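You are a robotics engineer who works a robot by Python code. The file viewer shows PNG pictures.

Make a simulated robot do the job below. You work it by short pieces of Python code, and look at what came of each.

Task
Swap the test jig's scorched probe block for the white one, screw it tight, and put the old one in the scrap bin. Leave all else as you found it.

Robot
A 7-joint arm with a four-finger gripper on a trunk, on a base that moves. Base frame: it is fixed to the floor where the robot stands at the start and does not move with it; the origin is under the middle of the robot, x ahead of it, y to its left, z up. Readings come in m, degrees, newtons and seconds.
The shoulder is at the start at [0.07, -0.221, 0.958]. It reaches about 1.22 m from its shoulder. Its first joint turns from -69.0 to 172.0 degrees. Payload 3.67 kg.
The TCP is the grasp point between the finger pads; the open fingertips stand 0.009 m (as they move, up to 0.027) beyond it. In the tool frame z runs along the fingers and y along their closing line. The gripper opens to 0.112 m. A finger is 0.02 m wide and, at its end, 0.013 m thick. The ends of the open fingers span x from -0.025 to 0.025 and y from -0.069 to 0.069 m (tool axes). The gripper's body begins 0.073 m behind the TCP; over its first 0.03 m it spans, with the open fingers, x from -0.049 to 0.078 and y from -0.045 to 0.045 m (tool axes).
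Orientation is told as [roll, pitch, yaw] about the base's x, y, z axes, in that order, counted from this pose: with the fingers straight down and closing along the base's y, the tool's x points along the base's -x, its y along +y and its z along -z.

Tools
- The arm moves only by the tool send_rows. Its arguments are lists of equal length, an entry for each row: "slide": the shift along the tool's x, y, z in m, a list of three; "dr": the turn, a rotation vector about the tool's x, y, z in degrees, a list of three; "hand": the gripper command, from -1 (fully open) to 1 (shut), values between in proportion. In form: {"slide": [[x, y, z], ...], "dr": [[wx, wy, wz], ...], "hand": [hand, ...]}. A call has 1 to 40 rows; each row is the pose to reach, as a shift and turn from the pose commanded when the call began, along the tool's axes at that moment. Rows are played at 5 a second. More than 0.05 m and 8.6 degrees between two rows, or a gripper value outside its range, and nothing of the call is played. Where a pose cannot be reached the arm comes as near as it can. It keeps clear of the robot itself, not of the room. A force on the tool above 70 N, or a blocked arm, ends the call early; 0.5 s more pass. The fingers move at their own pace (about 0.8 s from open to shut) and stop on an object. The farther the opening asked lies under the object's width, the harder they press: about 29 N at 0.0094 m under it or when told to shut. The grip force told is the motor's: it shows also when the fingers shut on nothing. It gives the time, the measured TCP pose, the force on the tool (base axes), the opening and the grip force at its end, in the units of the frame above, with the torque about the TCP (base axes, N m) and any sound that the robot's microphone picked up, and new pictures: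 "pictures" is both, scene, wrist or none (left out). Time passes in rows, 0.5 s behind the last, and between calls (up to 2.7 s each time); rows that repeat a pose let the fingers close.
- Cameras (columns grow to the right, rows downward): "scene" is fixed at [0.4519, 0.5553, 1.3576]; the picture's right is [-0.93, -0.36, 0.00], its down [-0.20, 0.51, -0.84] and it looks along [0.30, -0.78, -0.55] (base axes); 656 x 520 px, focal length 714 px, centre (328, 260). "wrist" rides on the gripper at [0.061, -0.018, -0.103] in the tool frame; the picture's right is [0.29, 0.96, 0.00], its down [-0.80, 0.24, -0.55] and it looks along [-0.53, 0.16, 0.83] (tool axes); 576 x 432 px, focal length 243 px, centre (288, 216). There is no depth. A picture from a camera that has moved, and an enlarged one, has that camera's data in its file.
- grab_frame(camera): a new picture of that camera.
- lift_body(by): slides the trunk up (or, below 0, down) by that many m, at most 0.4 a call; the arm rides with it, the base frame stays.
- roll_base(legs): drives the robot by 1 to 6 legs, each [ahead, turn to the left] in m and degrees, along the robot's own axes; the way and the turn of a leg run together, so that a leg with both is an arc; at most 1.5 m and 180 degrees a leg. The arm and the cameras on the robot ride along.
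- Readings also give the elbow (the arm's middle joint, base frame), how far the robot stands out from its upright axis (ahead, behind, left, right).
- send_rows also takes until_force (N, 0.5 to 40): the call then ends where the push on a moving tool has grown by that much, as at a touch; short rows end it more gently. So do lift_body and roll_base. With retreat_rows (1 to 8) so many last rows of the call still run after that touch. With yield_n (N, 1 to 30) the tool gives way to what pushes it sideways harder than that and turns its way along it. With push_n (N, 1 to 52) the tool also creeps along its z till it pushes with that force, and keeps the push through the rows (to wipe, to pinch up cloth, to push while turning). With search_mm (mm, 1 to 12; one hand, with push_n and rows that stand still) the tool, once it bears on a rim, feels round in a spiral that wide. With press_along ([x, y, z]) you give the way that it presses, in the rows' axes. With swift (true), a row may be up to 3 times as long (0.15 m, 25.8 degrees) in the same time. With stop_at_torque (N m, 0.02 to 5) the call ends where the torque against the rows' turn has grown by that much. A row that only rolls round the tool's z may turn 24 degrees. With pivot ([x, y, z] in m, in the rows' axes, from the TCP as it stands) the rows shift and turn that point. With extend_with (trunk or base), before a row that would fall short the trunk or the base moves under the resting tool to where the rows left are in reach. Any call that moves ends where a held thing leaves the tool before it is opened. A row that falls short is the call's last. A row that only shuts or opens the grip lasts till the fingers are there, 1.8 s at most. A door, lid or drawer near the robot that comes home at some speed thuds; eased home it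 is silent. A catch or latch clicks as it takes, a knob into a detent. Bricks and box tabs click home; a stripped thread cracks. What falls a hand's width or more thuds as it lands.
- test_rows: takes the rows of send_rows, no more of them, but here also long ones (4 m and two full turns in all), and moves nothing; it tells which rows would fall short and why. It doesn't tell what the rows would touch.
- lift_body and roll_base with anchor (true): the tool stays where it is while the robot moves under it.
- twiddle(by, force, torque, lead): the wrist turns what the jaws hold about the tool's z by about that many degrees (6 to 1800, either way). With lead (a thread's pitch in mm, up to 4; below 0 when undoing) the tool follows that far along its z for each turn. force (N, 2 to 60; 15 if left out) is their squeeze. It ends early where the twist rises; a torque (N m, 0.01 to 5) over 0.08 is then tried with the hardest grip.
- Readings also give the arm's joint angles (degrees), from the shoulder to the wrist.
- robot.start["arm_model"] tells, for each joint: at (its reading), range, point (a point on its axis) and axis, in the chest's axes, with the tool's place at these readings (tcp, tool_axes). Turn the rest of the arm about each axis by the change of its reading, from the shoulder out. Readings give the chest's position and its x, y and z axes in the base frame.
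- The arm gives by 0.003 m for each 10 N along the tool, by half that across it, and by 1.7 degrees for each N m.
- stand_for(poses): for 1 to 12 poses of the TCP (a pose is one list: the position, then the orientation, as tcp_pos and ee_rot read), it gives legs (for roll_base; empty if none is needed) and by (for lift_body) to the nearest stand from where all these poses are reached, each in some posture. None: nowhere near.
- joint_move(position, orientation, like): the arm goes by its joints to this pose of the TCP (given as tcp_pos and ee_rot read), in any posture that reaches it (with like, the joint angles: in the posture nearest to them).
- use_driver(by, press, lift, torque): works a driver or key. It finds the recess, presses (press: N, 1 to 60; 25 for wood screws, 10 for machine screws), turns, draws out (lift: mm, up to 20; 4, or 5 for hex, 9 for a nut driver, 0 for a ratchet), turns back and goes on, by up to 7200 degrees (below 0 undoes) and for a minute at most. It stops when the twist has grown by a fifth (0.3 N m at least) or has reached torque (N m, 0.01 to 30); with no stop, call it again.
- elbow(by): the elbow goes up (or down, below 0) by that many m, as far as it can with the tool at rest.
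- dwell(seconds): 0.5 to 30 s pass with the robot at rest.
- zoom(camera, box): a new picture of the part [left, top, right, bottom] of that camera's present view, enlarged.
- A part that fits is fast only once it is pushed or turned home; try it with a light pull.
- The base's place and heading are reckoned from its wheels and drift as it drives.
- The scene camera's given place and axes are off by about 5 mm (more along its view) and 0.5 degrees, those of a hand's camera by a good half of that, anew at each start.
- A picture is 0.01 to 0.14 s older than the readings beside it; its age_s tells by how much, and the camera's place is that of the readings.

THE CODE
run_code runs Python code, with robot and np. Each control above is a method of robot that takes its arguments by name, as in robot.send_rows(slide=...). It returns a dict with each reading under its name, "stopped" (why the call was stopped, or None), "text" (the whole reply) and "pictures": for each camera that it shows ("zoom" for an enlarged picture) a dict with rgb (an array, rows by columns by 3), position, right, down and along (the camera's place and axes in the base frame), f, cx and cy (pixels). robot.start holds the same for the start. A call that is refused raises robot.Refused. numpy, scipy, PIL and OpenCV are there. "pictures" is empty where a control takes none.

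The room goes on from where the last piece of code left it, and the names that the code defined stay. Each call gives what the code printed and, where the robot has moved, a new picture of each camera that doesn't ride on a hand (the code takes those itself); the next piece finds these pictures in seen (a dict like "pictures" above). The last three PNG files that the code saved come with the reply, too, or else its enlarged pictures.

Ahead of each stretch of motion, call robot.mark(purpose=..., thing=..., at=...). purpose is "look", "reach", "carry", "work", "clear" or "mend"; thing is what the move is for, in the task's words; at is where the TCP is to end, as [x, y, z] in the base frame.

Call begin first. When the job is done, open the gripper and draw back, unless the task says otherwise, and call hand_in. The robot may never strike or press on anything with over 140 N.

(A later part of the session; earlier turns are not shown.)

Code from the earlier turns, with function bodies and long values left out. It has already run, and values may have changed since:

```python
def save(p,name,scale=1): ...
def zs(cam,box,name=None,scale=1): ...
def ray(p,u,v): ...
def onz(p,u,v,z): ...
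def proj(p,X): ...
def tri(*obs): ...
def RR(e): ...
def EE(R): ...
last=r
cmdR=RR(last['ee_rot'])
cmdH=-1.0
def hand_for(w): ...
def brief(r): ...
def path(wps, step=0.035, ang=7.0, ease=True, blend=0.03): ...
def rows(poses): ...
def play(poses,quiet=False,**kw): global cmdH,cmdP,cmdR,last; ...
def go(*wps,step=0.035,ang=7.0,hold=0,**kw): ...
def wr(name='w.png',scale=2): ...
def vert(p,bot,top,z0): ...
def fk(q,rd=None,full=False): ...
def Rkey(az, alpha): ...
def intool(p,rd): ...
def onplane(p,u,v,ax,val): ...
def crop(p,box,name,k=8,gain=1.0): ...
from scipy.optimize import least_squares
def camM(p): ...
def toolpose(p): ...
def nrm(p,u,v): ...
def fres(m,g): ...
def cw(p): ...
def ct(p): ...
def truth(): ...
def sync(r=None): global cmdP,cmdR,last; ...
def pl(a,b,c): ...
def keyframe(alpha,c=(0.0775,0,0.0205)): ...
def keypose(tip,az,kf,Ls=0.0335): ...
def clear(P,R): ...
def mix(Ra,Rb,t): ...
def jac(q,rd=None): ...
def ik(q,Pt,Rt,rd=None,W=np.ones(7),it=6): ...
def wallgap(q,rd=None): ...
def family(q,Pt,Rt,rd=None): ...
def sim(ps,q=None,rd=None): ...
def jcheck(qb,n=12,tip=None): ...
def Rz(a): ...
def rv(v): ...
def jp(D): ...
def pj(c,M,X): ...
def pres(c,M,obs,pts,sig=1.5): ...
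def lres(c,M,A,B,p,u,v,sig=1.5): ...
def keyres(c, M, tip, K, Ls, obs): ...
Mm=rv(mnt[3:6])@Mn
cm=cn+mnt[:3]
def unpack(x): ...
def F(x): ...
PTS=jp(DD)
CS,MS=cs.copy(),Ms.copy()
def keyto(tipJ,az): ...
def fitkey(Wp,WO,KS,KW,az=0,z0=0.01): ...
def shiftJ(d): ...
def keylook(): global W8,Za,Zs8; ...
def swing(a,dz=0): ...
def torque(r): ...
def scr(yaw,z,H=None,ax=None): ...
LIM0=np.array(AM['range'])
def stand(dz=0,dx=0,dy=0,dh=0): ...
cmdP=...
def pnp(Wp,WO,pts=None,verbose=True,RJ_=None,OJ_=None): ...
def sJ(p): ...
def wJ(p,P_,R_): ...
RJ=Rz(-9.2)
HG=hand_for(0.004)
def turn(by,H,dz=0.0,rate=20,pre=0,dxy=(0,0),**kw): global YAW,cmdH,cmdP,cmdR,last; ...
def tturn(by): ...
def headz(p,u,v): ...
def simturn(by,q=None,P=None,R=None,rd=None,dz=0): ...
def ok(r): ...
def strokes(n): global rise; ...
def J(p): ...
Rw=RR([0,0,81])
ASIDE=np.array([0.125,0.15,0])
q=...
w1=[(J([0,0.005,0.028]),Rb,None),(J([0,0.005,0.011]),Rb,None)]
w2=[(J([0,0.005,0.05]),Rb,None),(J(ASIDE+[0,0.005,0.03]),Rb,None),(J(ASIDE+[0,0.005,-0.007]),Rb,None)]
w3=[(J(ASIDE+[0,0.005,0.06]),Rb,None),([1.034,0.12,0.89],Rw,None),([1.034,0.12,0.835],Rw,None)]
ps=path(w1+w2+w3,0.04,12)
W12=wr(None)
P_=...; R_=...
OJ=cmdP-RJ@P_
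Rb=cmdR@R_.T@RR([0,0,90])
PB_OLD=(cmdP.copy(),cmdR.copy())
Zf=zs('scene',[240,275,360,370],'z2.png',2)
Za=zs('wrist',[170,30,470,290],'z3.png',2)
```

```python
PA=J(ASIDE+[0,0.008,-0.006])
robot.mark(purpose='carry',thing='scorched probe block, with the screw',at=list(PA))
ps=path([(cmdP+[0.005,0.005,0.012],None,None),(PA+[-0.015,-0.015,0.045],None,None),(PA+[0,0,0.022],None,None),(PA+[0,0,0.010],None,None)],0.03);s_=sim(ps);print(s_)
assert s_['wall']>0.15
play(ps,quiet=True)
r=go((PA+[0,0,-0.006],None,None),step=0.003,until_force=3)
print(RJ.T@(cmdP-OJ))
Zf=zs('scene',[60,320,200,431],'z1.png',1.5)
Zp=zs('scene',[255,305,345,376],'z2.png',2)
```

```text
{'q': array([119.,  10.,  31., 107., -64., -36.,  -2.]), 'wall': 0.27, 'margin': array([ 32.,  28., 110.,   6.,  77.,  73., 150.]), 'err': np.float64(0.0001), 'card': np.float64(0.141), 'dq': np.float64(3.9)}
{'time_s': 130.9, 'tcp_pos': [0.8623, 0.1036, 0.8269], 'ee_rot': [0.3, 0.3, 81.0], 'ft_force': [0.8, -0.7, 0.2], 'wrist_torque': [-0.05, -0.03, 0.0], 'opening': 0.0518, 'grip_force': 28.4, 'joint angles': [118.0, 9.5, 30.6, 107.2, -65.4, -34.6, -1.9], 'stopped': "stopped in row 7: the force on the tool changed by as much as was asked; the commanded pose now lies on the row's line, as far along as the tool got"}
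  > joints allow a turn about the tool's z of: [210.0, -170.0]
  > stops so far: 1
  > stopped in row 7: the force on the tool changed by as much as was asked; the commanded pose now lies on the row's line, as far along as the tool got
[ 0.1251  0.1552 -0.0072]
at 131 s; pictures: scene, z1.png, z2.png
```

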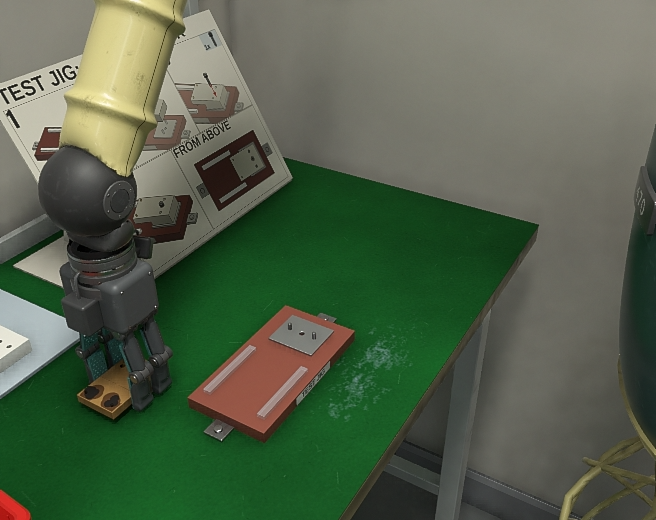

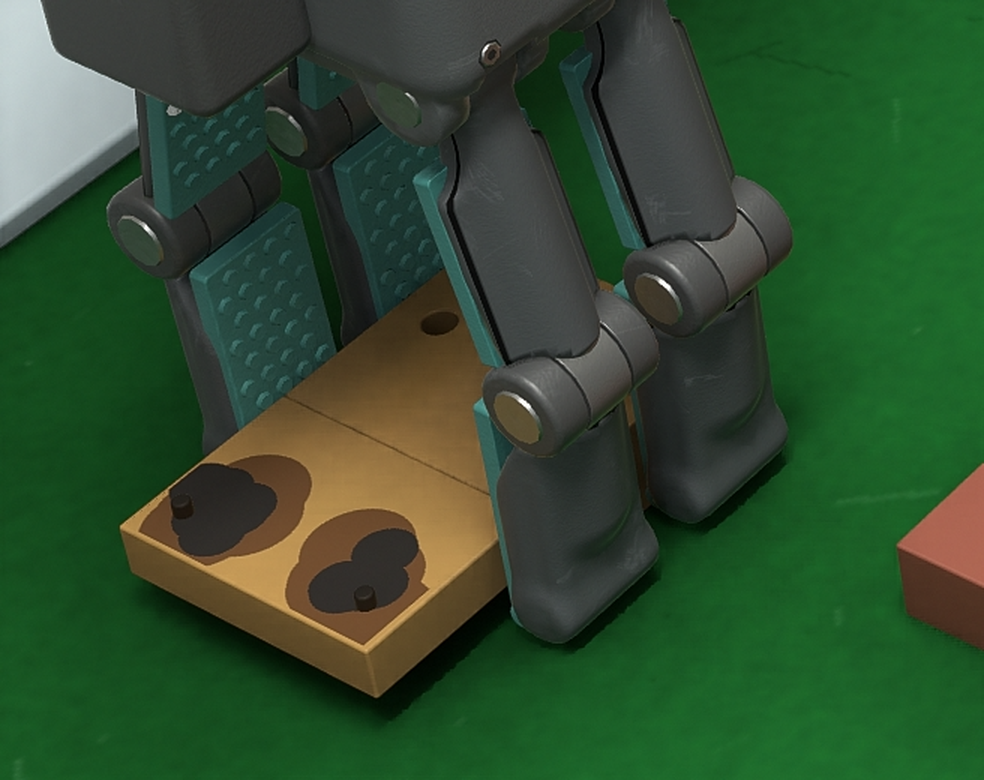

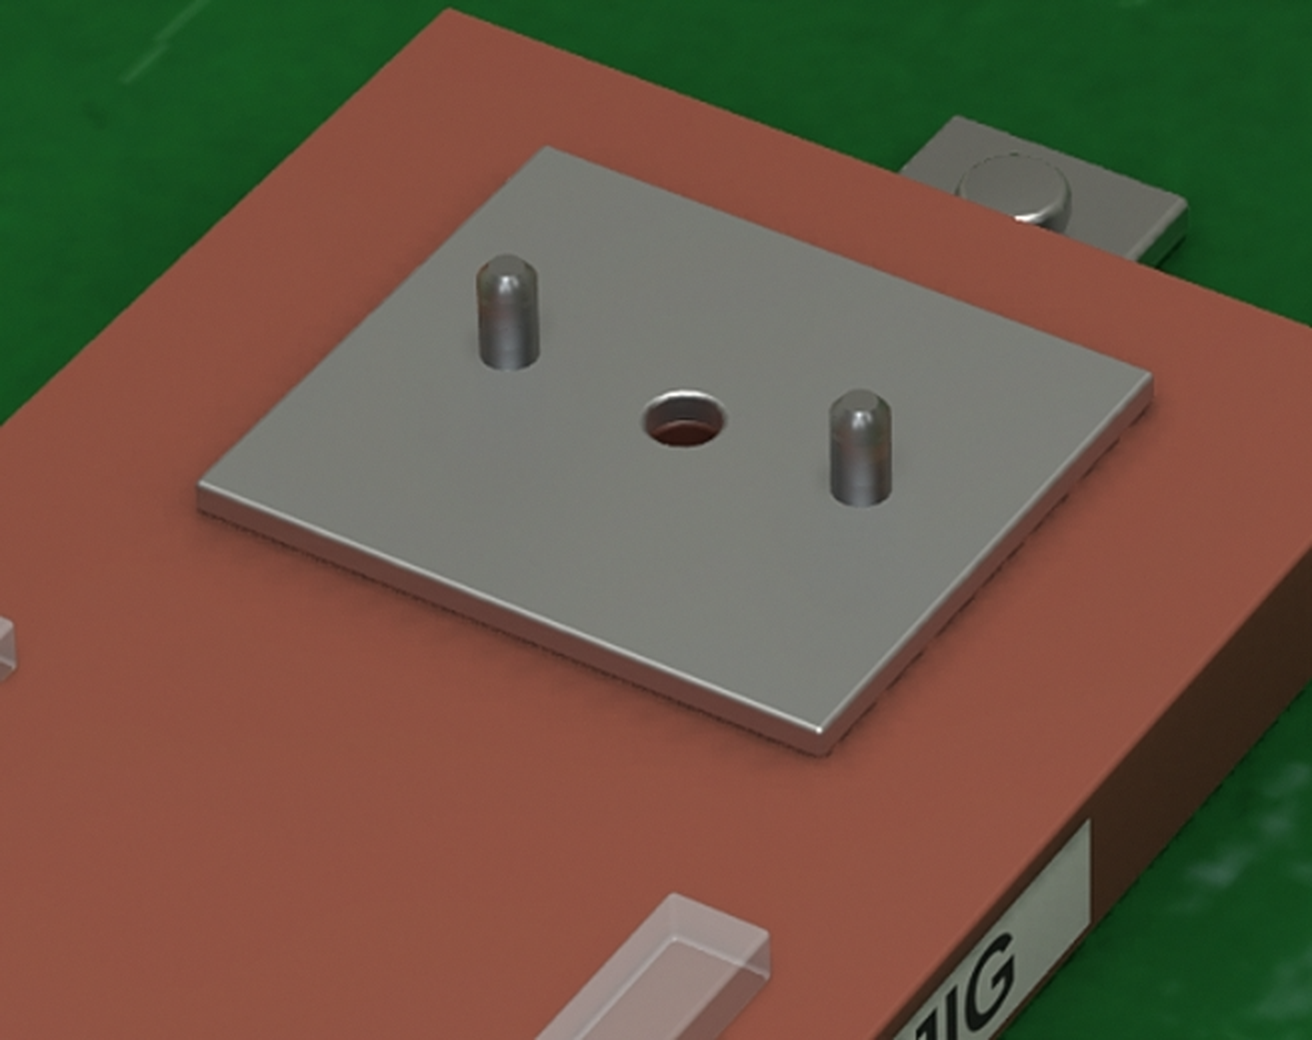

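```python
OLD=(cmdP.copy(),cmdR.copy())
OW=np.array([1.033,0.1148,0.822]);RW=Rz(-9.1)
PW=OW+RW@[0,0.008,0.012]
robot.mark(purpose='clear',thing='scorched probe block',at=list(cmdP+[0,0,0.045]))
play([(cmdP,cmdR,hand_for(0.068))],quiet=True)
robot.mark(purpose='reach',thing='white probe block',at=list(PW))
Rw=RR([0,0,80.9])
ps=path([(cmdP+[0,0,0.04],None,None),(cmdP+[0.025,0.003,0.056],None,None),(PW+[-0.025,0,0.05],Rw,None),(PW+[0,0,0.028],Rw,None)],0.03);s_=sim(ps);print(s_)
assert s_['wall']>0.15 and s_['card']>0.03
play(ps)
W14=wr(None);Za=zs('wrist',[170,30,470,290],'z1.png',2)
Zo=zs('scene',[70,350,170,429],'z2.png',2)
```

```text
{'q': array([110.,  12.,  38.,  82., -56., -50., -23.]), 'wall': 0.286, 'margin': array([ 44.,  28., 104.,  31.,  94.,  60., 144.]), 'err': np.float64(0.0001), 'card': np.float64(0.068), 'dq': np.float64(4.5)}
{'time_s': 134.0, 'tcp_pos': [1.0323, 0.126, 0.8644], 'ee_rot': [0.2, 0.0, 81.1], 'ft_force': [-0.2, -0.5, 0.0], 'wrist_torque': [0.02, 0.02, 0.0], 'opening': 0.0676, 'grip_force': 0.1, 'joint angles': [110.4, 12.0, 38.5, 81.8, -55.5, -50.8, -23.1], 'stopped': None}
  > joints allow a turn about the tool's z of: [240.0, -150.0]
  > stops so far: 1
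at 134 s; pictures: scene, z1.png, z2.png
```

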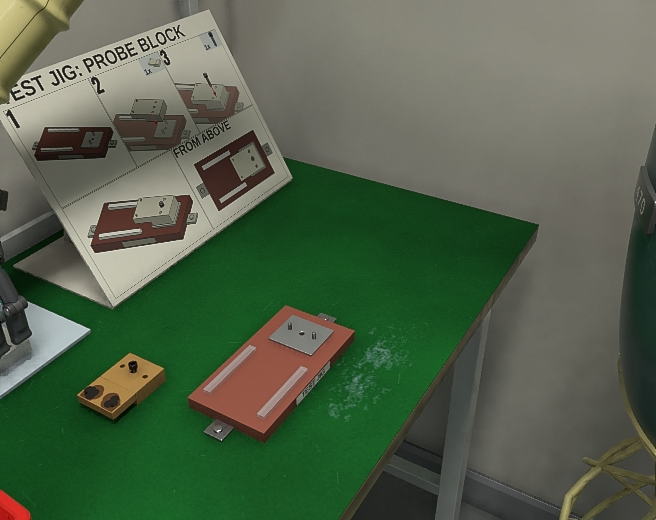

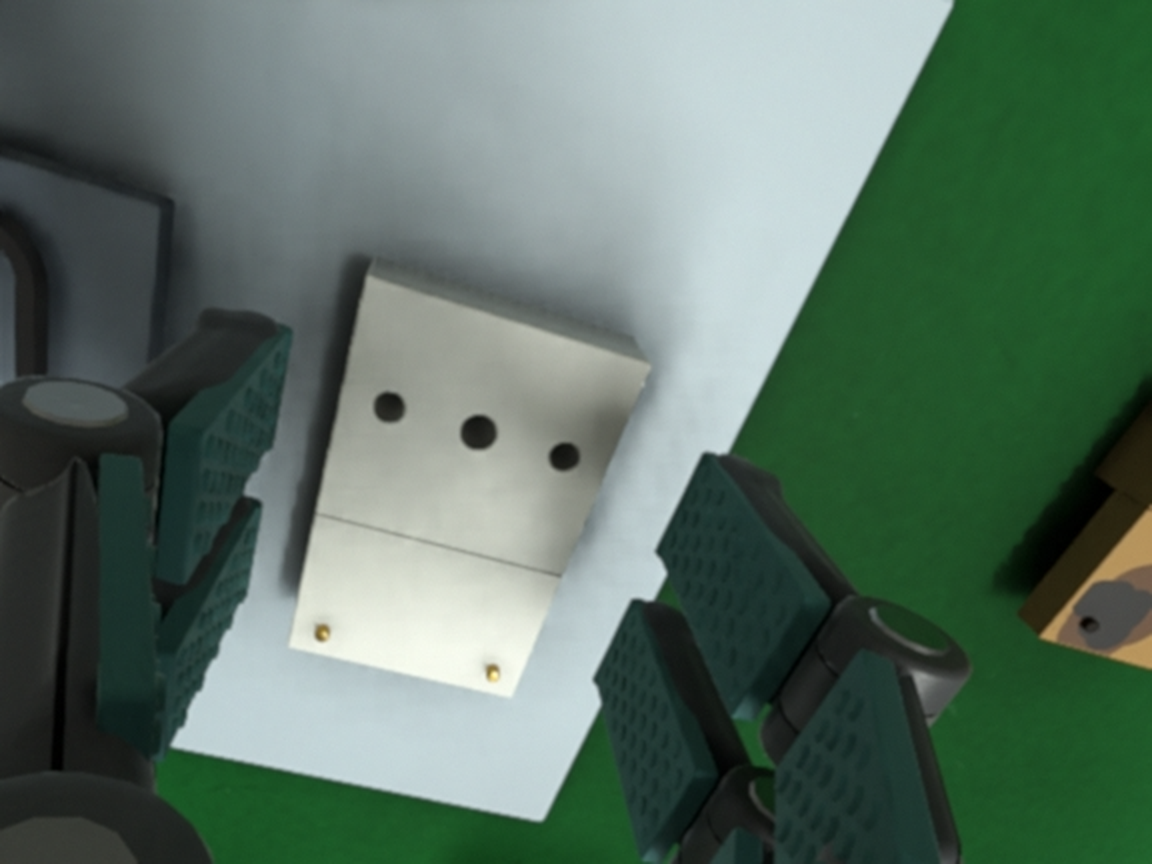

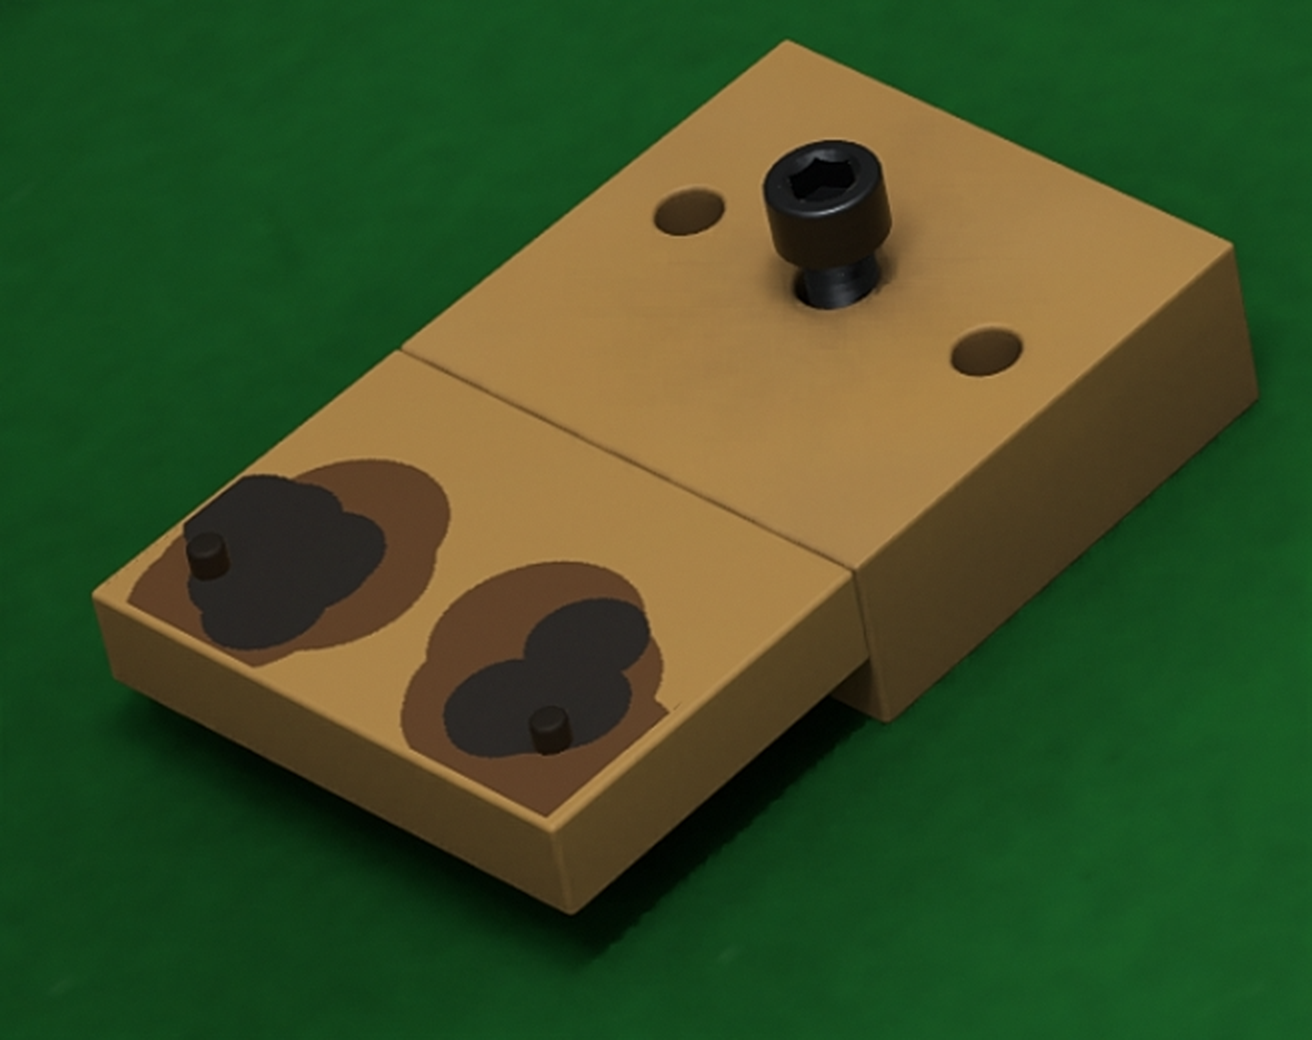

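```python
P_,R_=pnp(W14,[(Za,'Bfb',368,275),(Za,'Bnb',652,366),(Za,'Hf',389.5,407),(Za,'Hm',478.5,432),(Za,'Hn',564.5,456),(Za,'Bfs',316,514),(Za,'Bns',561,576),(Za,'Bff',288,647),(Za,'Bnf',511,698)],RJ_=RW,OJ_=OW)
sync()
RWa=cmdR@R_.T;OWa=cmdP-RWa@P_
Rg=RWa@RR([0,0,90]);Pg=OWa+RWa@[0,0.008,0.0125];print(Pg,EE(Rg))
go((Pg+[0,0,0.015],Rg,None),(Pg,Rg,hand_for(0.062)),step=0.012,quiet=True)
r=play([(cmdP,cmdR,hand_for(0.035))]*2)
assert abs(r['opening']-0.0518)<0.002
PH=PB_OLD[0]+[0,0,0.016]
robot.mark(purpose='carry',thing='white probe block',at=list(PB_OLD[0]))
ps=path([(cmdP+[-0.003,0,0.03],None,None),(cmdP+[-0.04,-0.015,0.058],None,None),(PH+[0.03,0.012,0.028],PB_OLD[1],None),(PH+[0,0,0.012],None,None),(PH,None,None)],0.03);s_=sim(ps);print(s_)
assert s_['wall']>0.15 and s_['card']>0.03
play(ps);print(last['elbow'])
W15=wr(None);Za=zs('wrist',[170,30,470,290],'z1.png',2)
Zf=zs('scene',[240,285,360,380],'z2.png',2)
```

```text
cost 1.7 shift [ 0.0009 -0.0001  0.0005] [-0.0394  0.0541  0.0698] tool in J [0.0003 0.0102 0.0429] [ 0.2757  0.066  90.0496]
[1.0336 0.123  0.8341] [-0.0541 -0.0395 80.8303]
{'time_s': 136.1, 'tcp_pos': [1.0334, 0.123, 0.8337], 'ee_rot': [-0.2, -0.3, 80.9], 'ft_force': [-0.2, 0.5, 0.5], 'wrist_torque': [0.01, 0.01, -0.02], 'opening': 0.052, 'grip_force': 29.6, 'joint angles': [108.5, 11.4, 37.2, 81.3, -56.3, -48.2, -22.8], 'stopped': None}
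  > mean force: [-0.74, 0.22, 0.04]
  > joints allow a turn about the tool's z of: [240.0, -150.0]
  > stops so far: 1
{'q': array([132.,   8.,  17., 133., -87., -18.,  22.]), 'wall': 0.242, 'margin': array([ 32.,  26., 104.,   5.,  72.,  60., 144.]), 'err': np.float64(0.0001), 'card': np.float64(0.066), 'dq': np.float64(6.1)}
{'time_s': 139.8, 'tcp_pos': [0.7161, -0.0259, 0.8581], 'ee_rot': [-0.1, 0.4, 81.6], 'ft_force': [0.6, 0.7, -0.4], 'wrist_torque': [-0.02, -0.01, 0.02], 'opening': 0.052, 'grip_force': 29.5, 'joint angles': [131.0, 8.7, 17.2, 133.4, -90.5, -18.8, 24.6], 'stopped': None}
  > joints allow a turn about the tool's z of: [360.0, -190.0]
  > stops so far: 1
[0.724, -0.1802, 1.535]
at 140 s; pictures: scene, z1.png, z2.png
```

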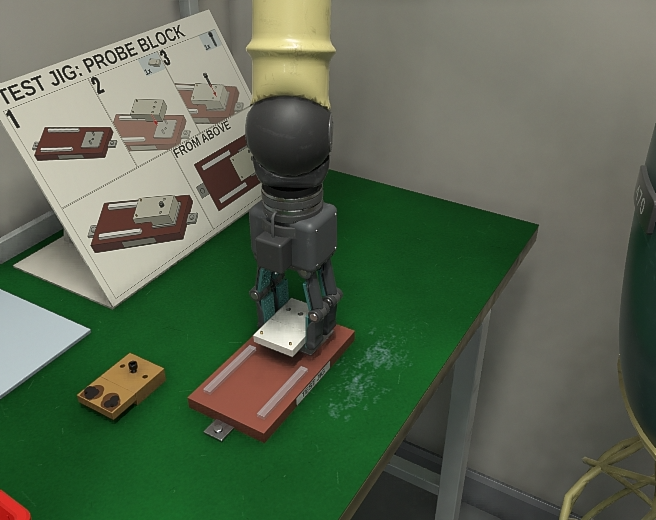

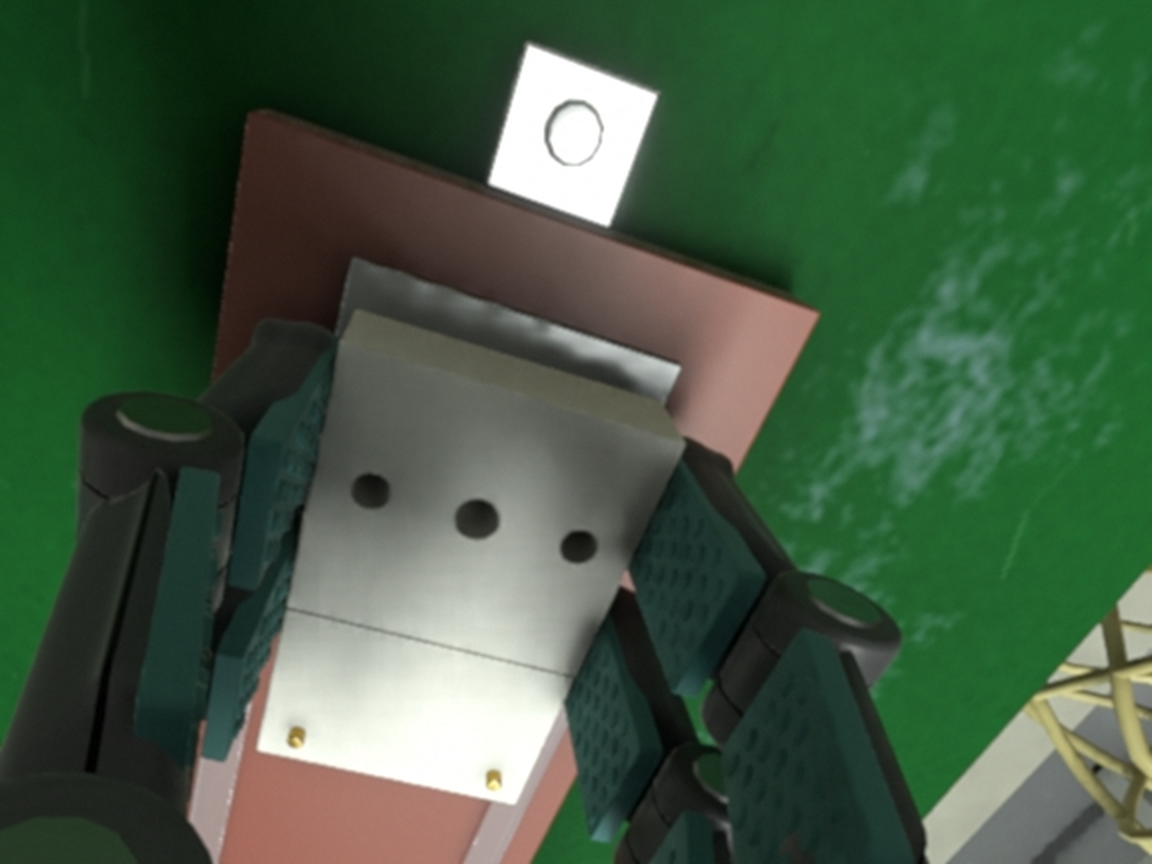

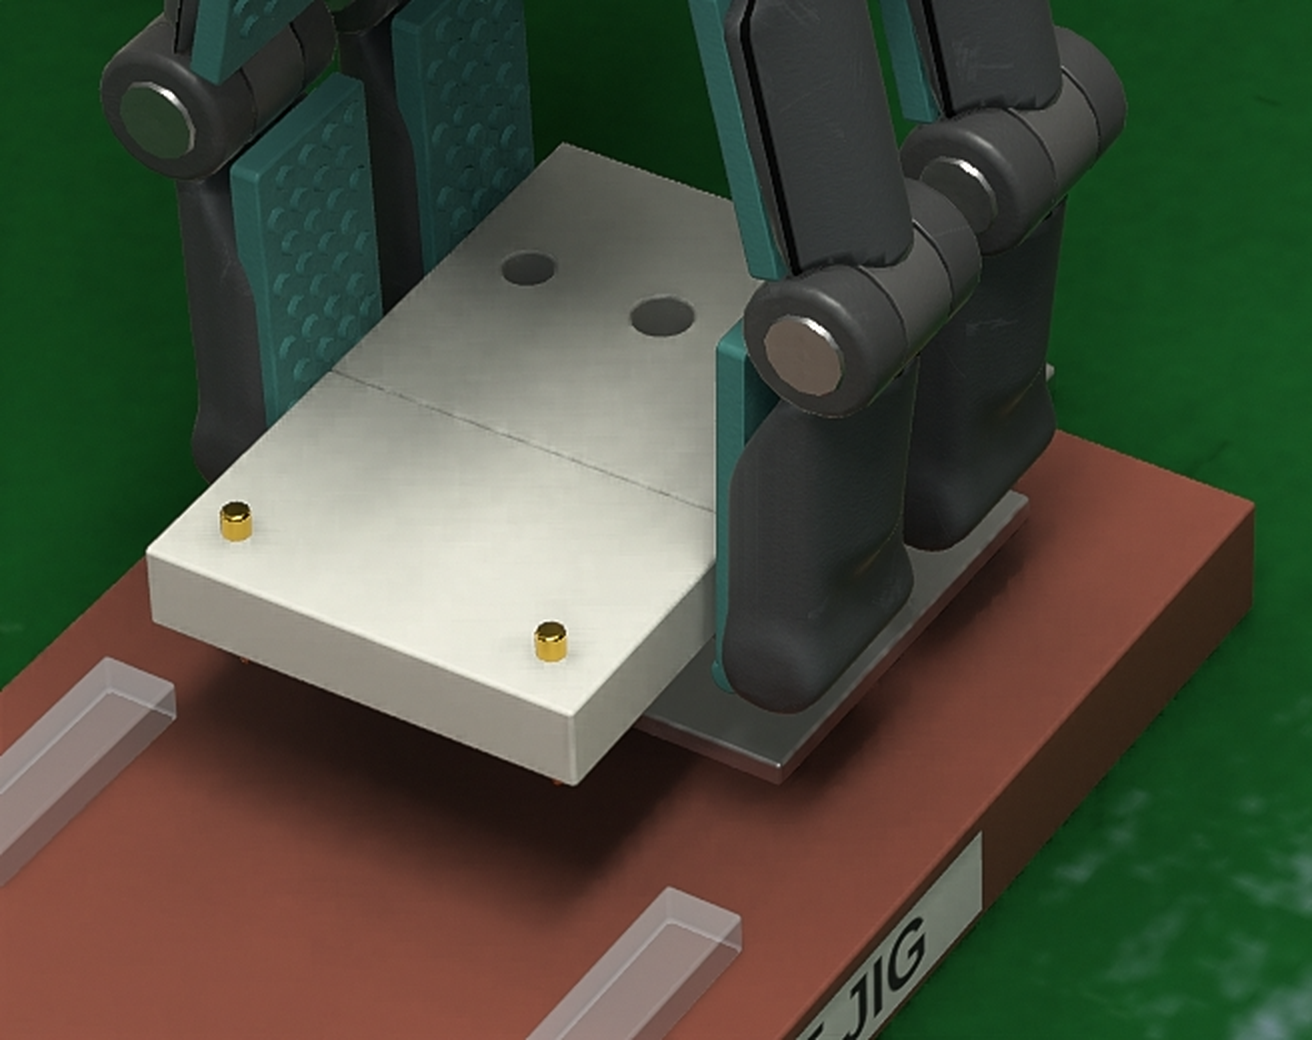

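```python
def fitblock(Wp,WJ,WB,SB,x0=(0,0,0.015)):
    w=cw(Wp)
    def up(x): return RJ.T@(w['position']-OJ)+x[:3],rv(x[3:6])@RJ.T@camM(w),x[6:9],rv(x[9:12])
    def F(x):
        c,M,t,B=up(x);pb={k:t+B@np.array(v) for k,v in PTS.items()}
        return np.r_[pres(c,M,WJ,PTS) if WJ else [],pres(c,M,WB,pb),pres(CS,MS,SB,pb),x[3:6]/0.005]
    s=least_squares(F,np.r_[np.zeros(6),x0,0,0,0],x_scale=0.001,loss='soft_l1')
    c,M,t,B=up(s.x);R_=M@Mm.T;P_=c-R_@cm
    print('cost',round(s.cost,1),'cam',s.x[:3],np.degrees(s.x[3:6]),'block',t,np.degrees(s.x[9:12]),'tool',P_)
    return t,B,P_,R_
t,B,P_,R_=fitblock(W15,[(Za,'Jfb',247,113),(Za,'Jnb',821,314)],[(Za,'Hf',370.5,491),(Za,'Hm',477,519),(Za,'Hn',578.5,546),(Za,'Bfs',286,607),(Za,'Bff',257,750),(Za,'Bnf',513,804),(Za,'Bnb',686,441)],
 [(Zf,'Bfb',563,142),(Zf,'Hf',529,268),(Zf,'Hm',662,316),(Zf,'Bfs',332,370),(Zf,'Bff',146,551),(Zf,'Bnf',572,714)])
```

```text
cost 2.8 cam [ 0.0002  0.0021 -0.001 ] [ 0.0142  0.1642 -0.0171] block [0.0008 0.0003 0.0118] [-0.7705  0.2008  0.7378] tool [0.0008 0.0081 0.0236]
at 140 s; pictures: none, as the robot has not moved
```

```python
dR=RJ@B.T@RJ.T
cB=cmdP+RJ@(t-P_)
def bp(z): return (cB+RJ@(np.array([0,0,z])-t)+dR@(cmdP-cB),dR@cmdR,None)
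robot.mark(purpose='work',thing='white probe block onto its pins',at=list(bp(0)[0]))
wps=[bp(0.0105),bp(-0.006)]
ps=[(*wps[0][:2],cmdH)]+[(*bp(z)[:2],cmdH) for z in np.arange(0.009,-0.0061,-0.0015)]
r=play(ps,until_force=10)
W16=wr(None);Za=zs('wrist',[170,30,470,290],'z1.png',2)
Zf=zs('scene',[248,298,340,371],'z2.png',2)
```

```text
{'time_s': 142.7, 'tcp_pos': [0.715, -0.0265, 0.8462], 'ee_rot': [-0.1, -0.3, 80.7], 'ft_force': [-1.5, -0.7, 0.8], 'wrist_torque': [-0.08, 0.02, -0.01], 'opening': 0.052, 'grip_force': 28.7, 'joint angles': [129.6, 8.6, 16.8, 133.2, -96.1, -18.1, 30.5], 'stopped': "stopped in row 12: the force on the tool changed by as much as was asked; the commanded pose now lies on the row's line, as far along as the tool got"}
  > joints allow a turn about the tool's z of: [150.0, -270.0]
  > stops so far: 1
  > stopped in row 12: the force on the tool changed by as much as was asked; the commanded pose now lies on the row's line, as far along as the tool got
at 143 s; pictures: scene, z1.png, z2.png
```

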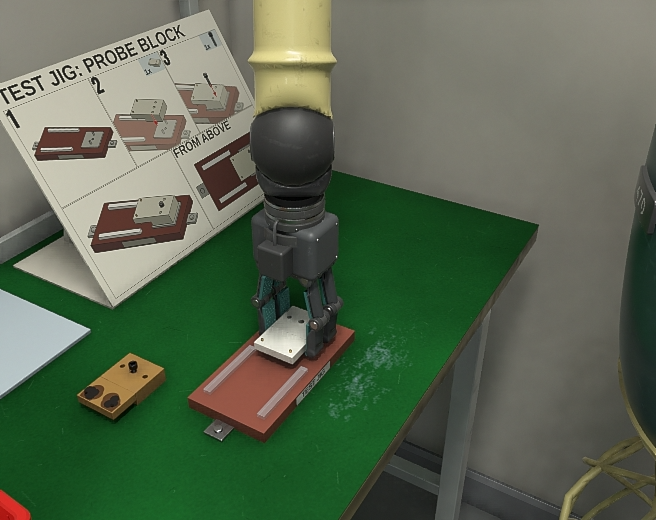

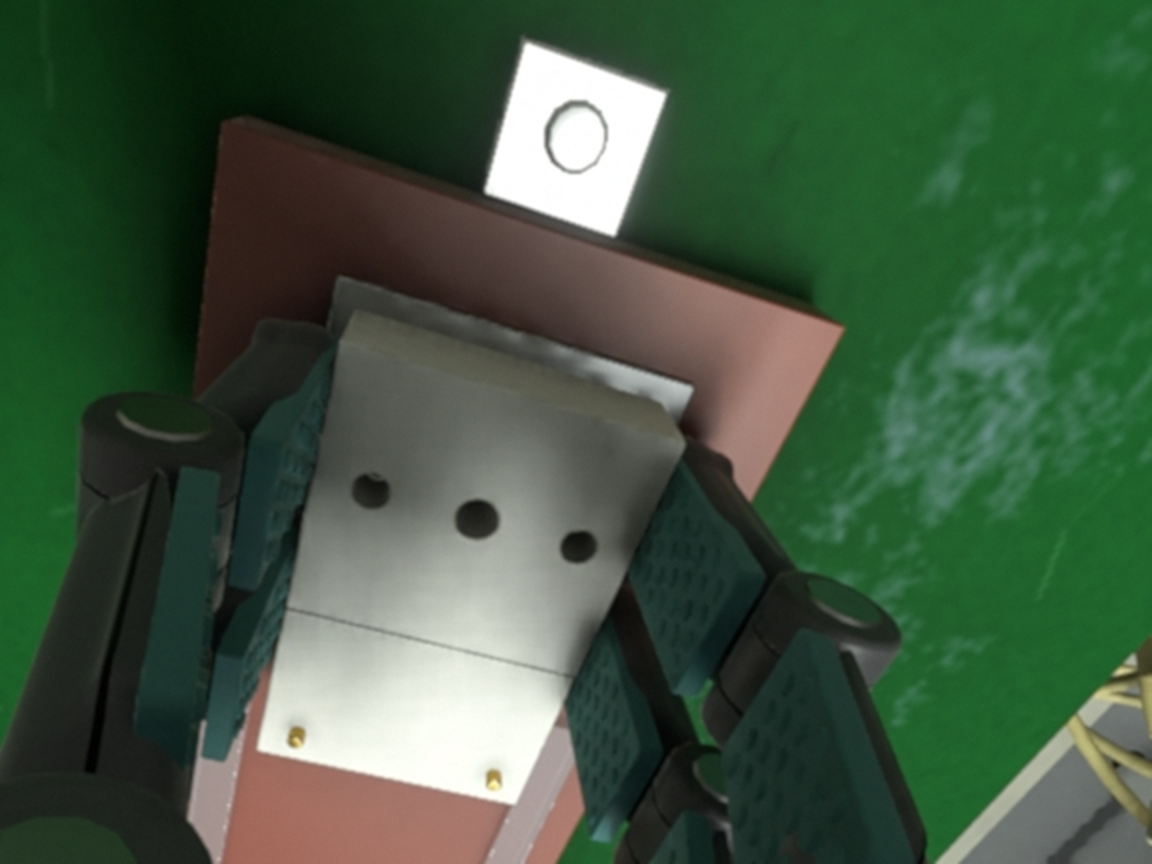

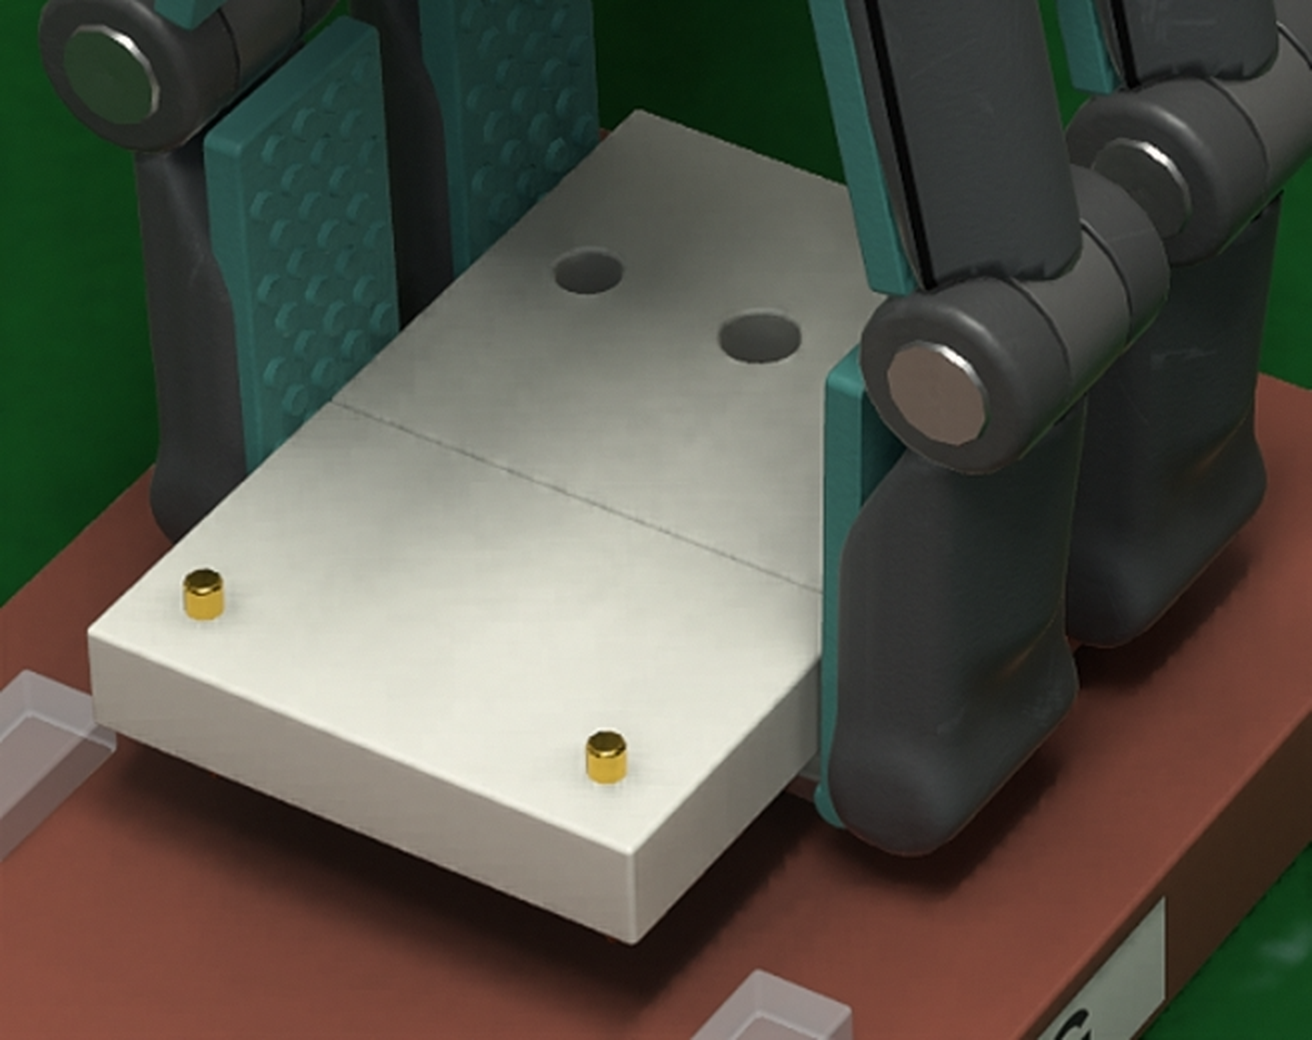

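```python
OO=OLD[0]-RJ@[0,0.008,0.012]
robot.mark(purpose='clear',thing='white probe block',at=list(cmdP+[0,0,0.035]))
play([(cmdP,cmdR,hand_for(0.066))],quiet=True)
P1,R1,_=scr(114,OO[2]+0.0315+0.016,ax=OO[:2])
robot.mark(purpose='reach',thing='screw',at=list(P1-[0,0,0.016]))
ps=path([(cmdP+[0,0,0.028],None,None),(cmdP+[0.02,0.02,0.042],None,None),(P1+[-0.01,-0.01,0.015],R1,hand_for(0.019)),(P1,R1,None)],0.03);s_=sim(ps);print(s_)
assert s_['wall']>0.15 and s_['card']>0.03
play(ps);print(last['elbow'])
W17=wr(None);Za=zs('wrist',[200,90,400,240],'z1.png',2)
Zf=zs('scene',[60,320,200,431],'z2.png',1.5)
```

```text
{'q': array([119.,  13.,  35., 109., -68., -39., -33.]), 'wall': 0.266, 'margin': array([ 31.,  27., 107.,   5.,  66.,  71., 134.]), 'err': np.float64(0.0002), 'card': np.float64(0.142), 'dq': np.float64(9.2)}
{'time_s': 145.8, 'tcp_pos': [0.8538, 0.1088, 0.86], 'ee_rot': [0.0, -0.3, 114.2], 'ft_force': [-0.7, 0.1, 0.3], 'wrist_torque': [0.0, -0.01, 0.02], 'opening': 0.0187, 'grip_force': 0.0, 'joint angles': [118.9, 13.1, 35.2, 109.4, -68.7, -39.3, -32.1], 'stopped': None}
  > joints allow a turn about the tool's z of: [230.0, -140.0]
  > stops so far: 1
[0.7794, -0.1997, 1.4434]
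at 146 s; pictures: scene, z1.png, z2.png
```

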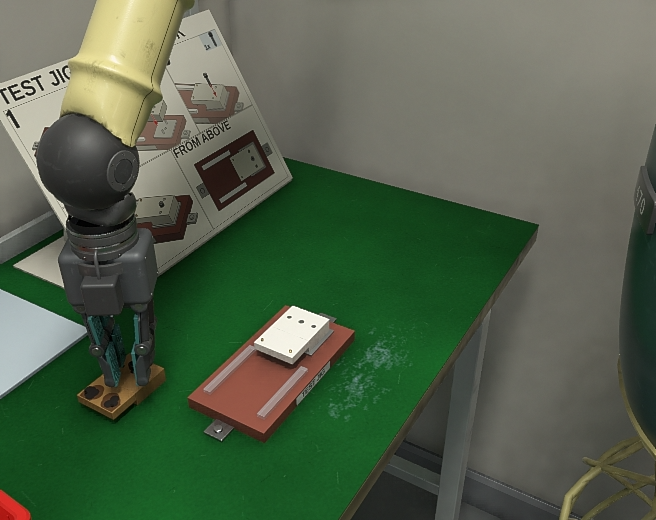

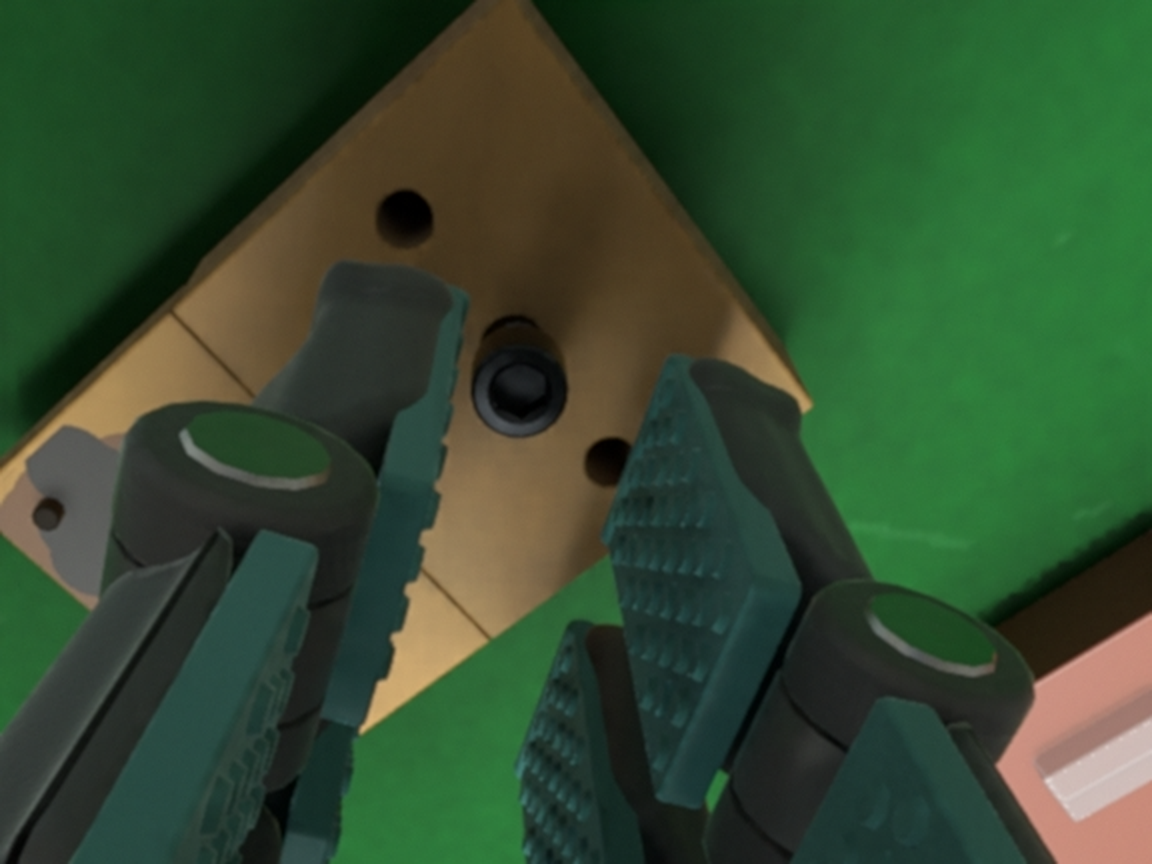

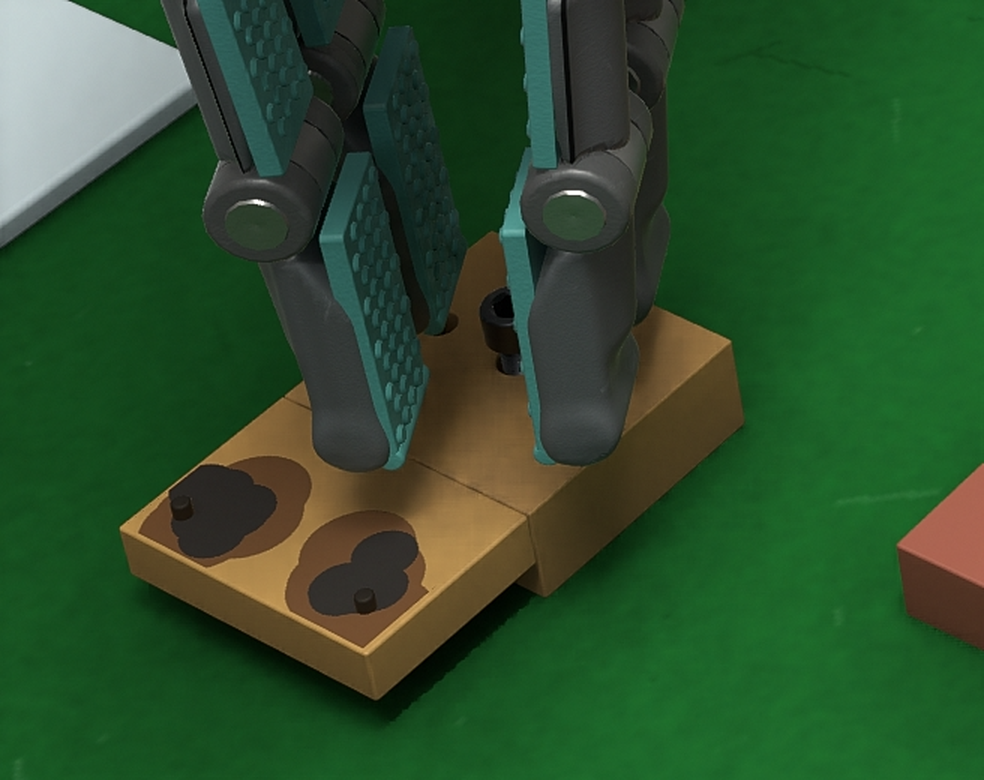

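```python
P_,R_=pnp(W17,[(Za,'Hf',405,218),(Za,'Hn',610,462),(Za,'Bnb',815,406),(Za,'Bfs',172,312),(Za,'Bns',492,639),(Za,'Pf',46,517)],OJ_=OO)
hd=onz(wJ(Za,P_,R_),520/2,392/2,0.0115);print('head',hd)
OO=cmdP-RJ@P_
ax=(OO+RJ@hd*0.5)[:2]
go(scr(114,OO[2]+0.0322,hand_for(0.018),ax),step=0.01,quiet=True)
HS=hand_for(0.002)
r=play([(cmdP,cmdR,HS)]*2)
Za=zs('wrist',[230,110,370,215]);crop(Za,(0,0,576,432),'z1.png',1,1.5)
assert 0.008<r['opening']<0.011
P1,R1,_=scr(114,OJ[2]+0.0322+0.018+0.006,ax=OJ[:2])
robot.mark(purpose='carry',thing='screw',at=list(P1))
r=go((cmdP+[0,0,0.026],None,None),step=0.008,quiet=True)
ps=path([(cmdP+[-0.01,-0.01,0.022],None,None),(P1+[0.015,0.015,0.012],None,None),(P1,R1,None)],0.03);s_=sim(ps);print(s_)
assert s_['wall']>0.15 and not r['stopped']
play(ps);print(last['elbow'])
W18=wr(None);Za=zs('wrist',[200,70,400,220],'z2.png',2)
Zf=zs('scene',[265,280,340,340],'z3.png',2)
```

```text
cost 3.1 shift [-0.0011 -0.0031 -0.0019] [ 0.137  -0.0801  0.1176] tool in J [-0.0106  0.0114  0.0441] [ -0.064   -0.278  123.4414]
head [-0.0009  0.0001  0.0115]
{'time_s': 147.9, 'tcp_pos': [0.8564, 0.1071, 0.848], 'ee_rot': [0.0, -0.4, 114.1], 'ft_force': [0.2, 0.2, 0.2], 'wrist_torque': [0.02, -0.01, -0.03], 'opening': 0.0098, 'grip_force': 28.5, 'joint angles': [118.0, 12.8, 34.6, 108.7, -69.1, -38.6, -32.2], 'stopped': None}
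  > mean force: [0.02, 0.06, 0.08]
  > joints allow a turn about the tool's z of: [230.0, -140.0]
  > stops so far: 1
{'q': array([131.,  17.,  24., 135., -88., -29., -12.]), 'wall': 0.218, 'margin': array([ 34.,  32., 106.,   4.,  71.,  68., 134.]), 'err': np.float64(0.0001), 'card': np.float64(0.15), 'dq': np.float64(3.7)}
{'time_s': 151.7, 'tcp_pos': [0.708, -0.0169, 0.8874], 'ee_rot': [0.0, -0.4, 114.1], 'ft_force': [-0.3, 0.1, 0.4], 'wrist_torque': [-0.04, 0.02, 0.01], 'opening': 0.0098, 'grip_force': 29.5, 'joint angles': [131.3, 17.4, 24.1, 135.1, -88.1, -28.8, -11.8], 'stopped': None}
  > joints allow a turn about the tool's z of: [330.0, -160.0]
  > stops so far: 1
[0.7232, -0.2551, 1.5281]
at 152 s; pictures: scene, z1.png, z2.png, z3.png
```

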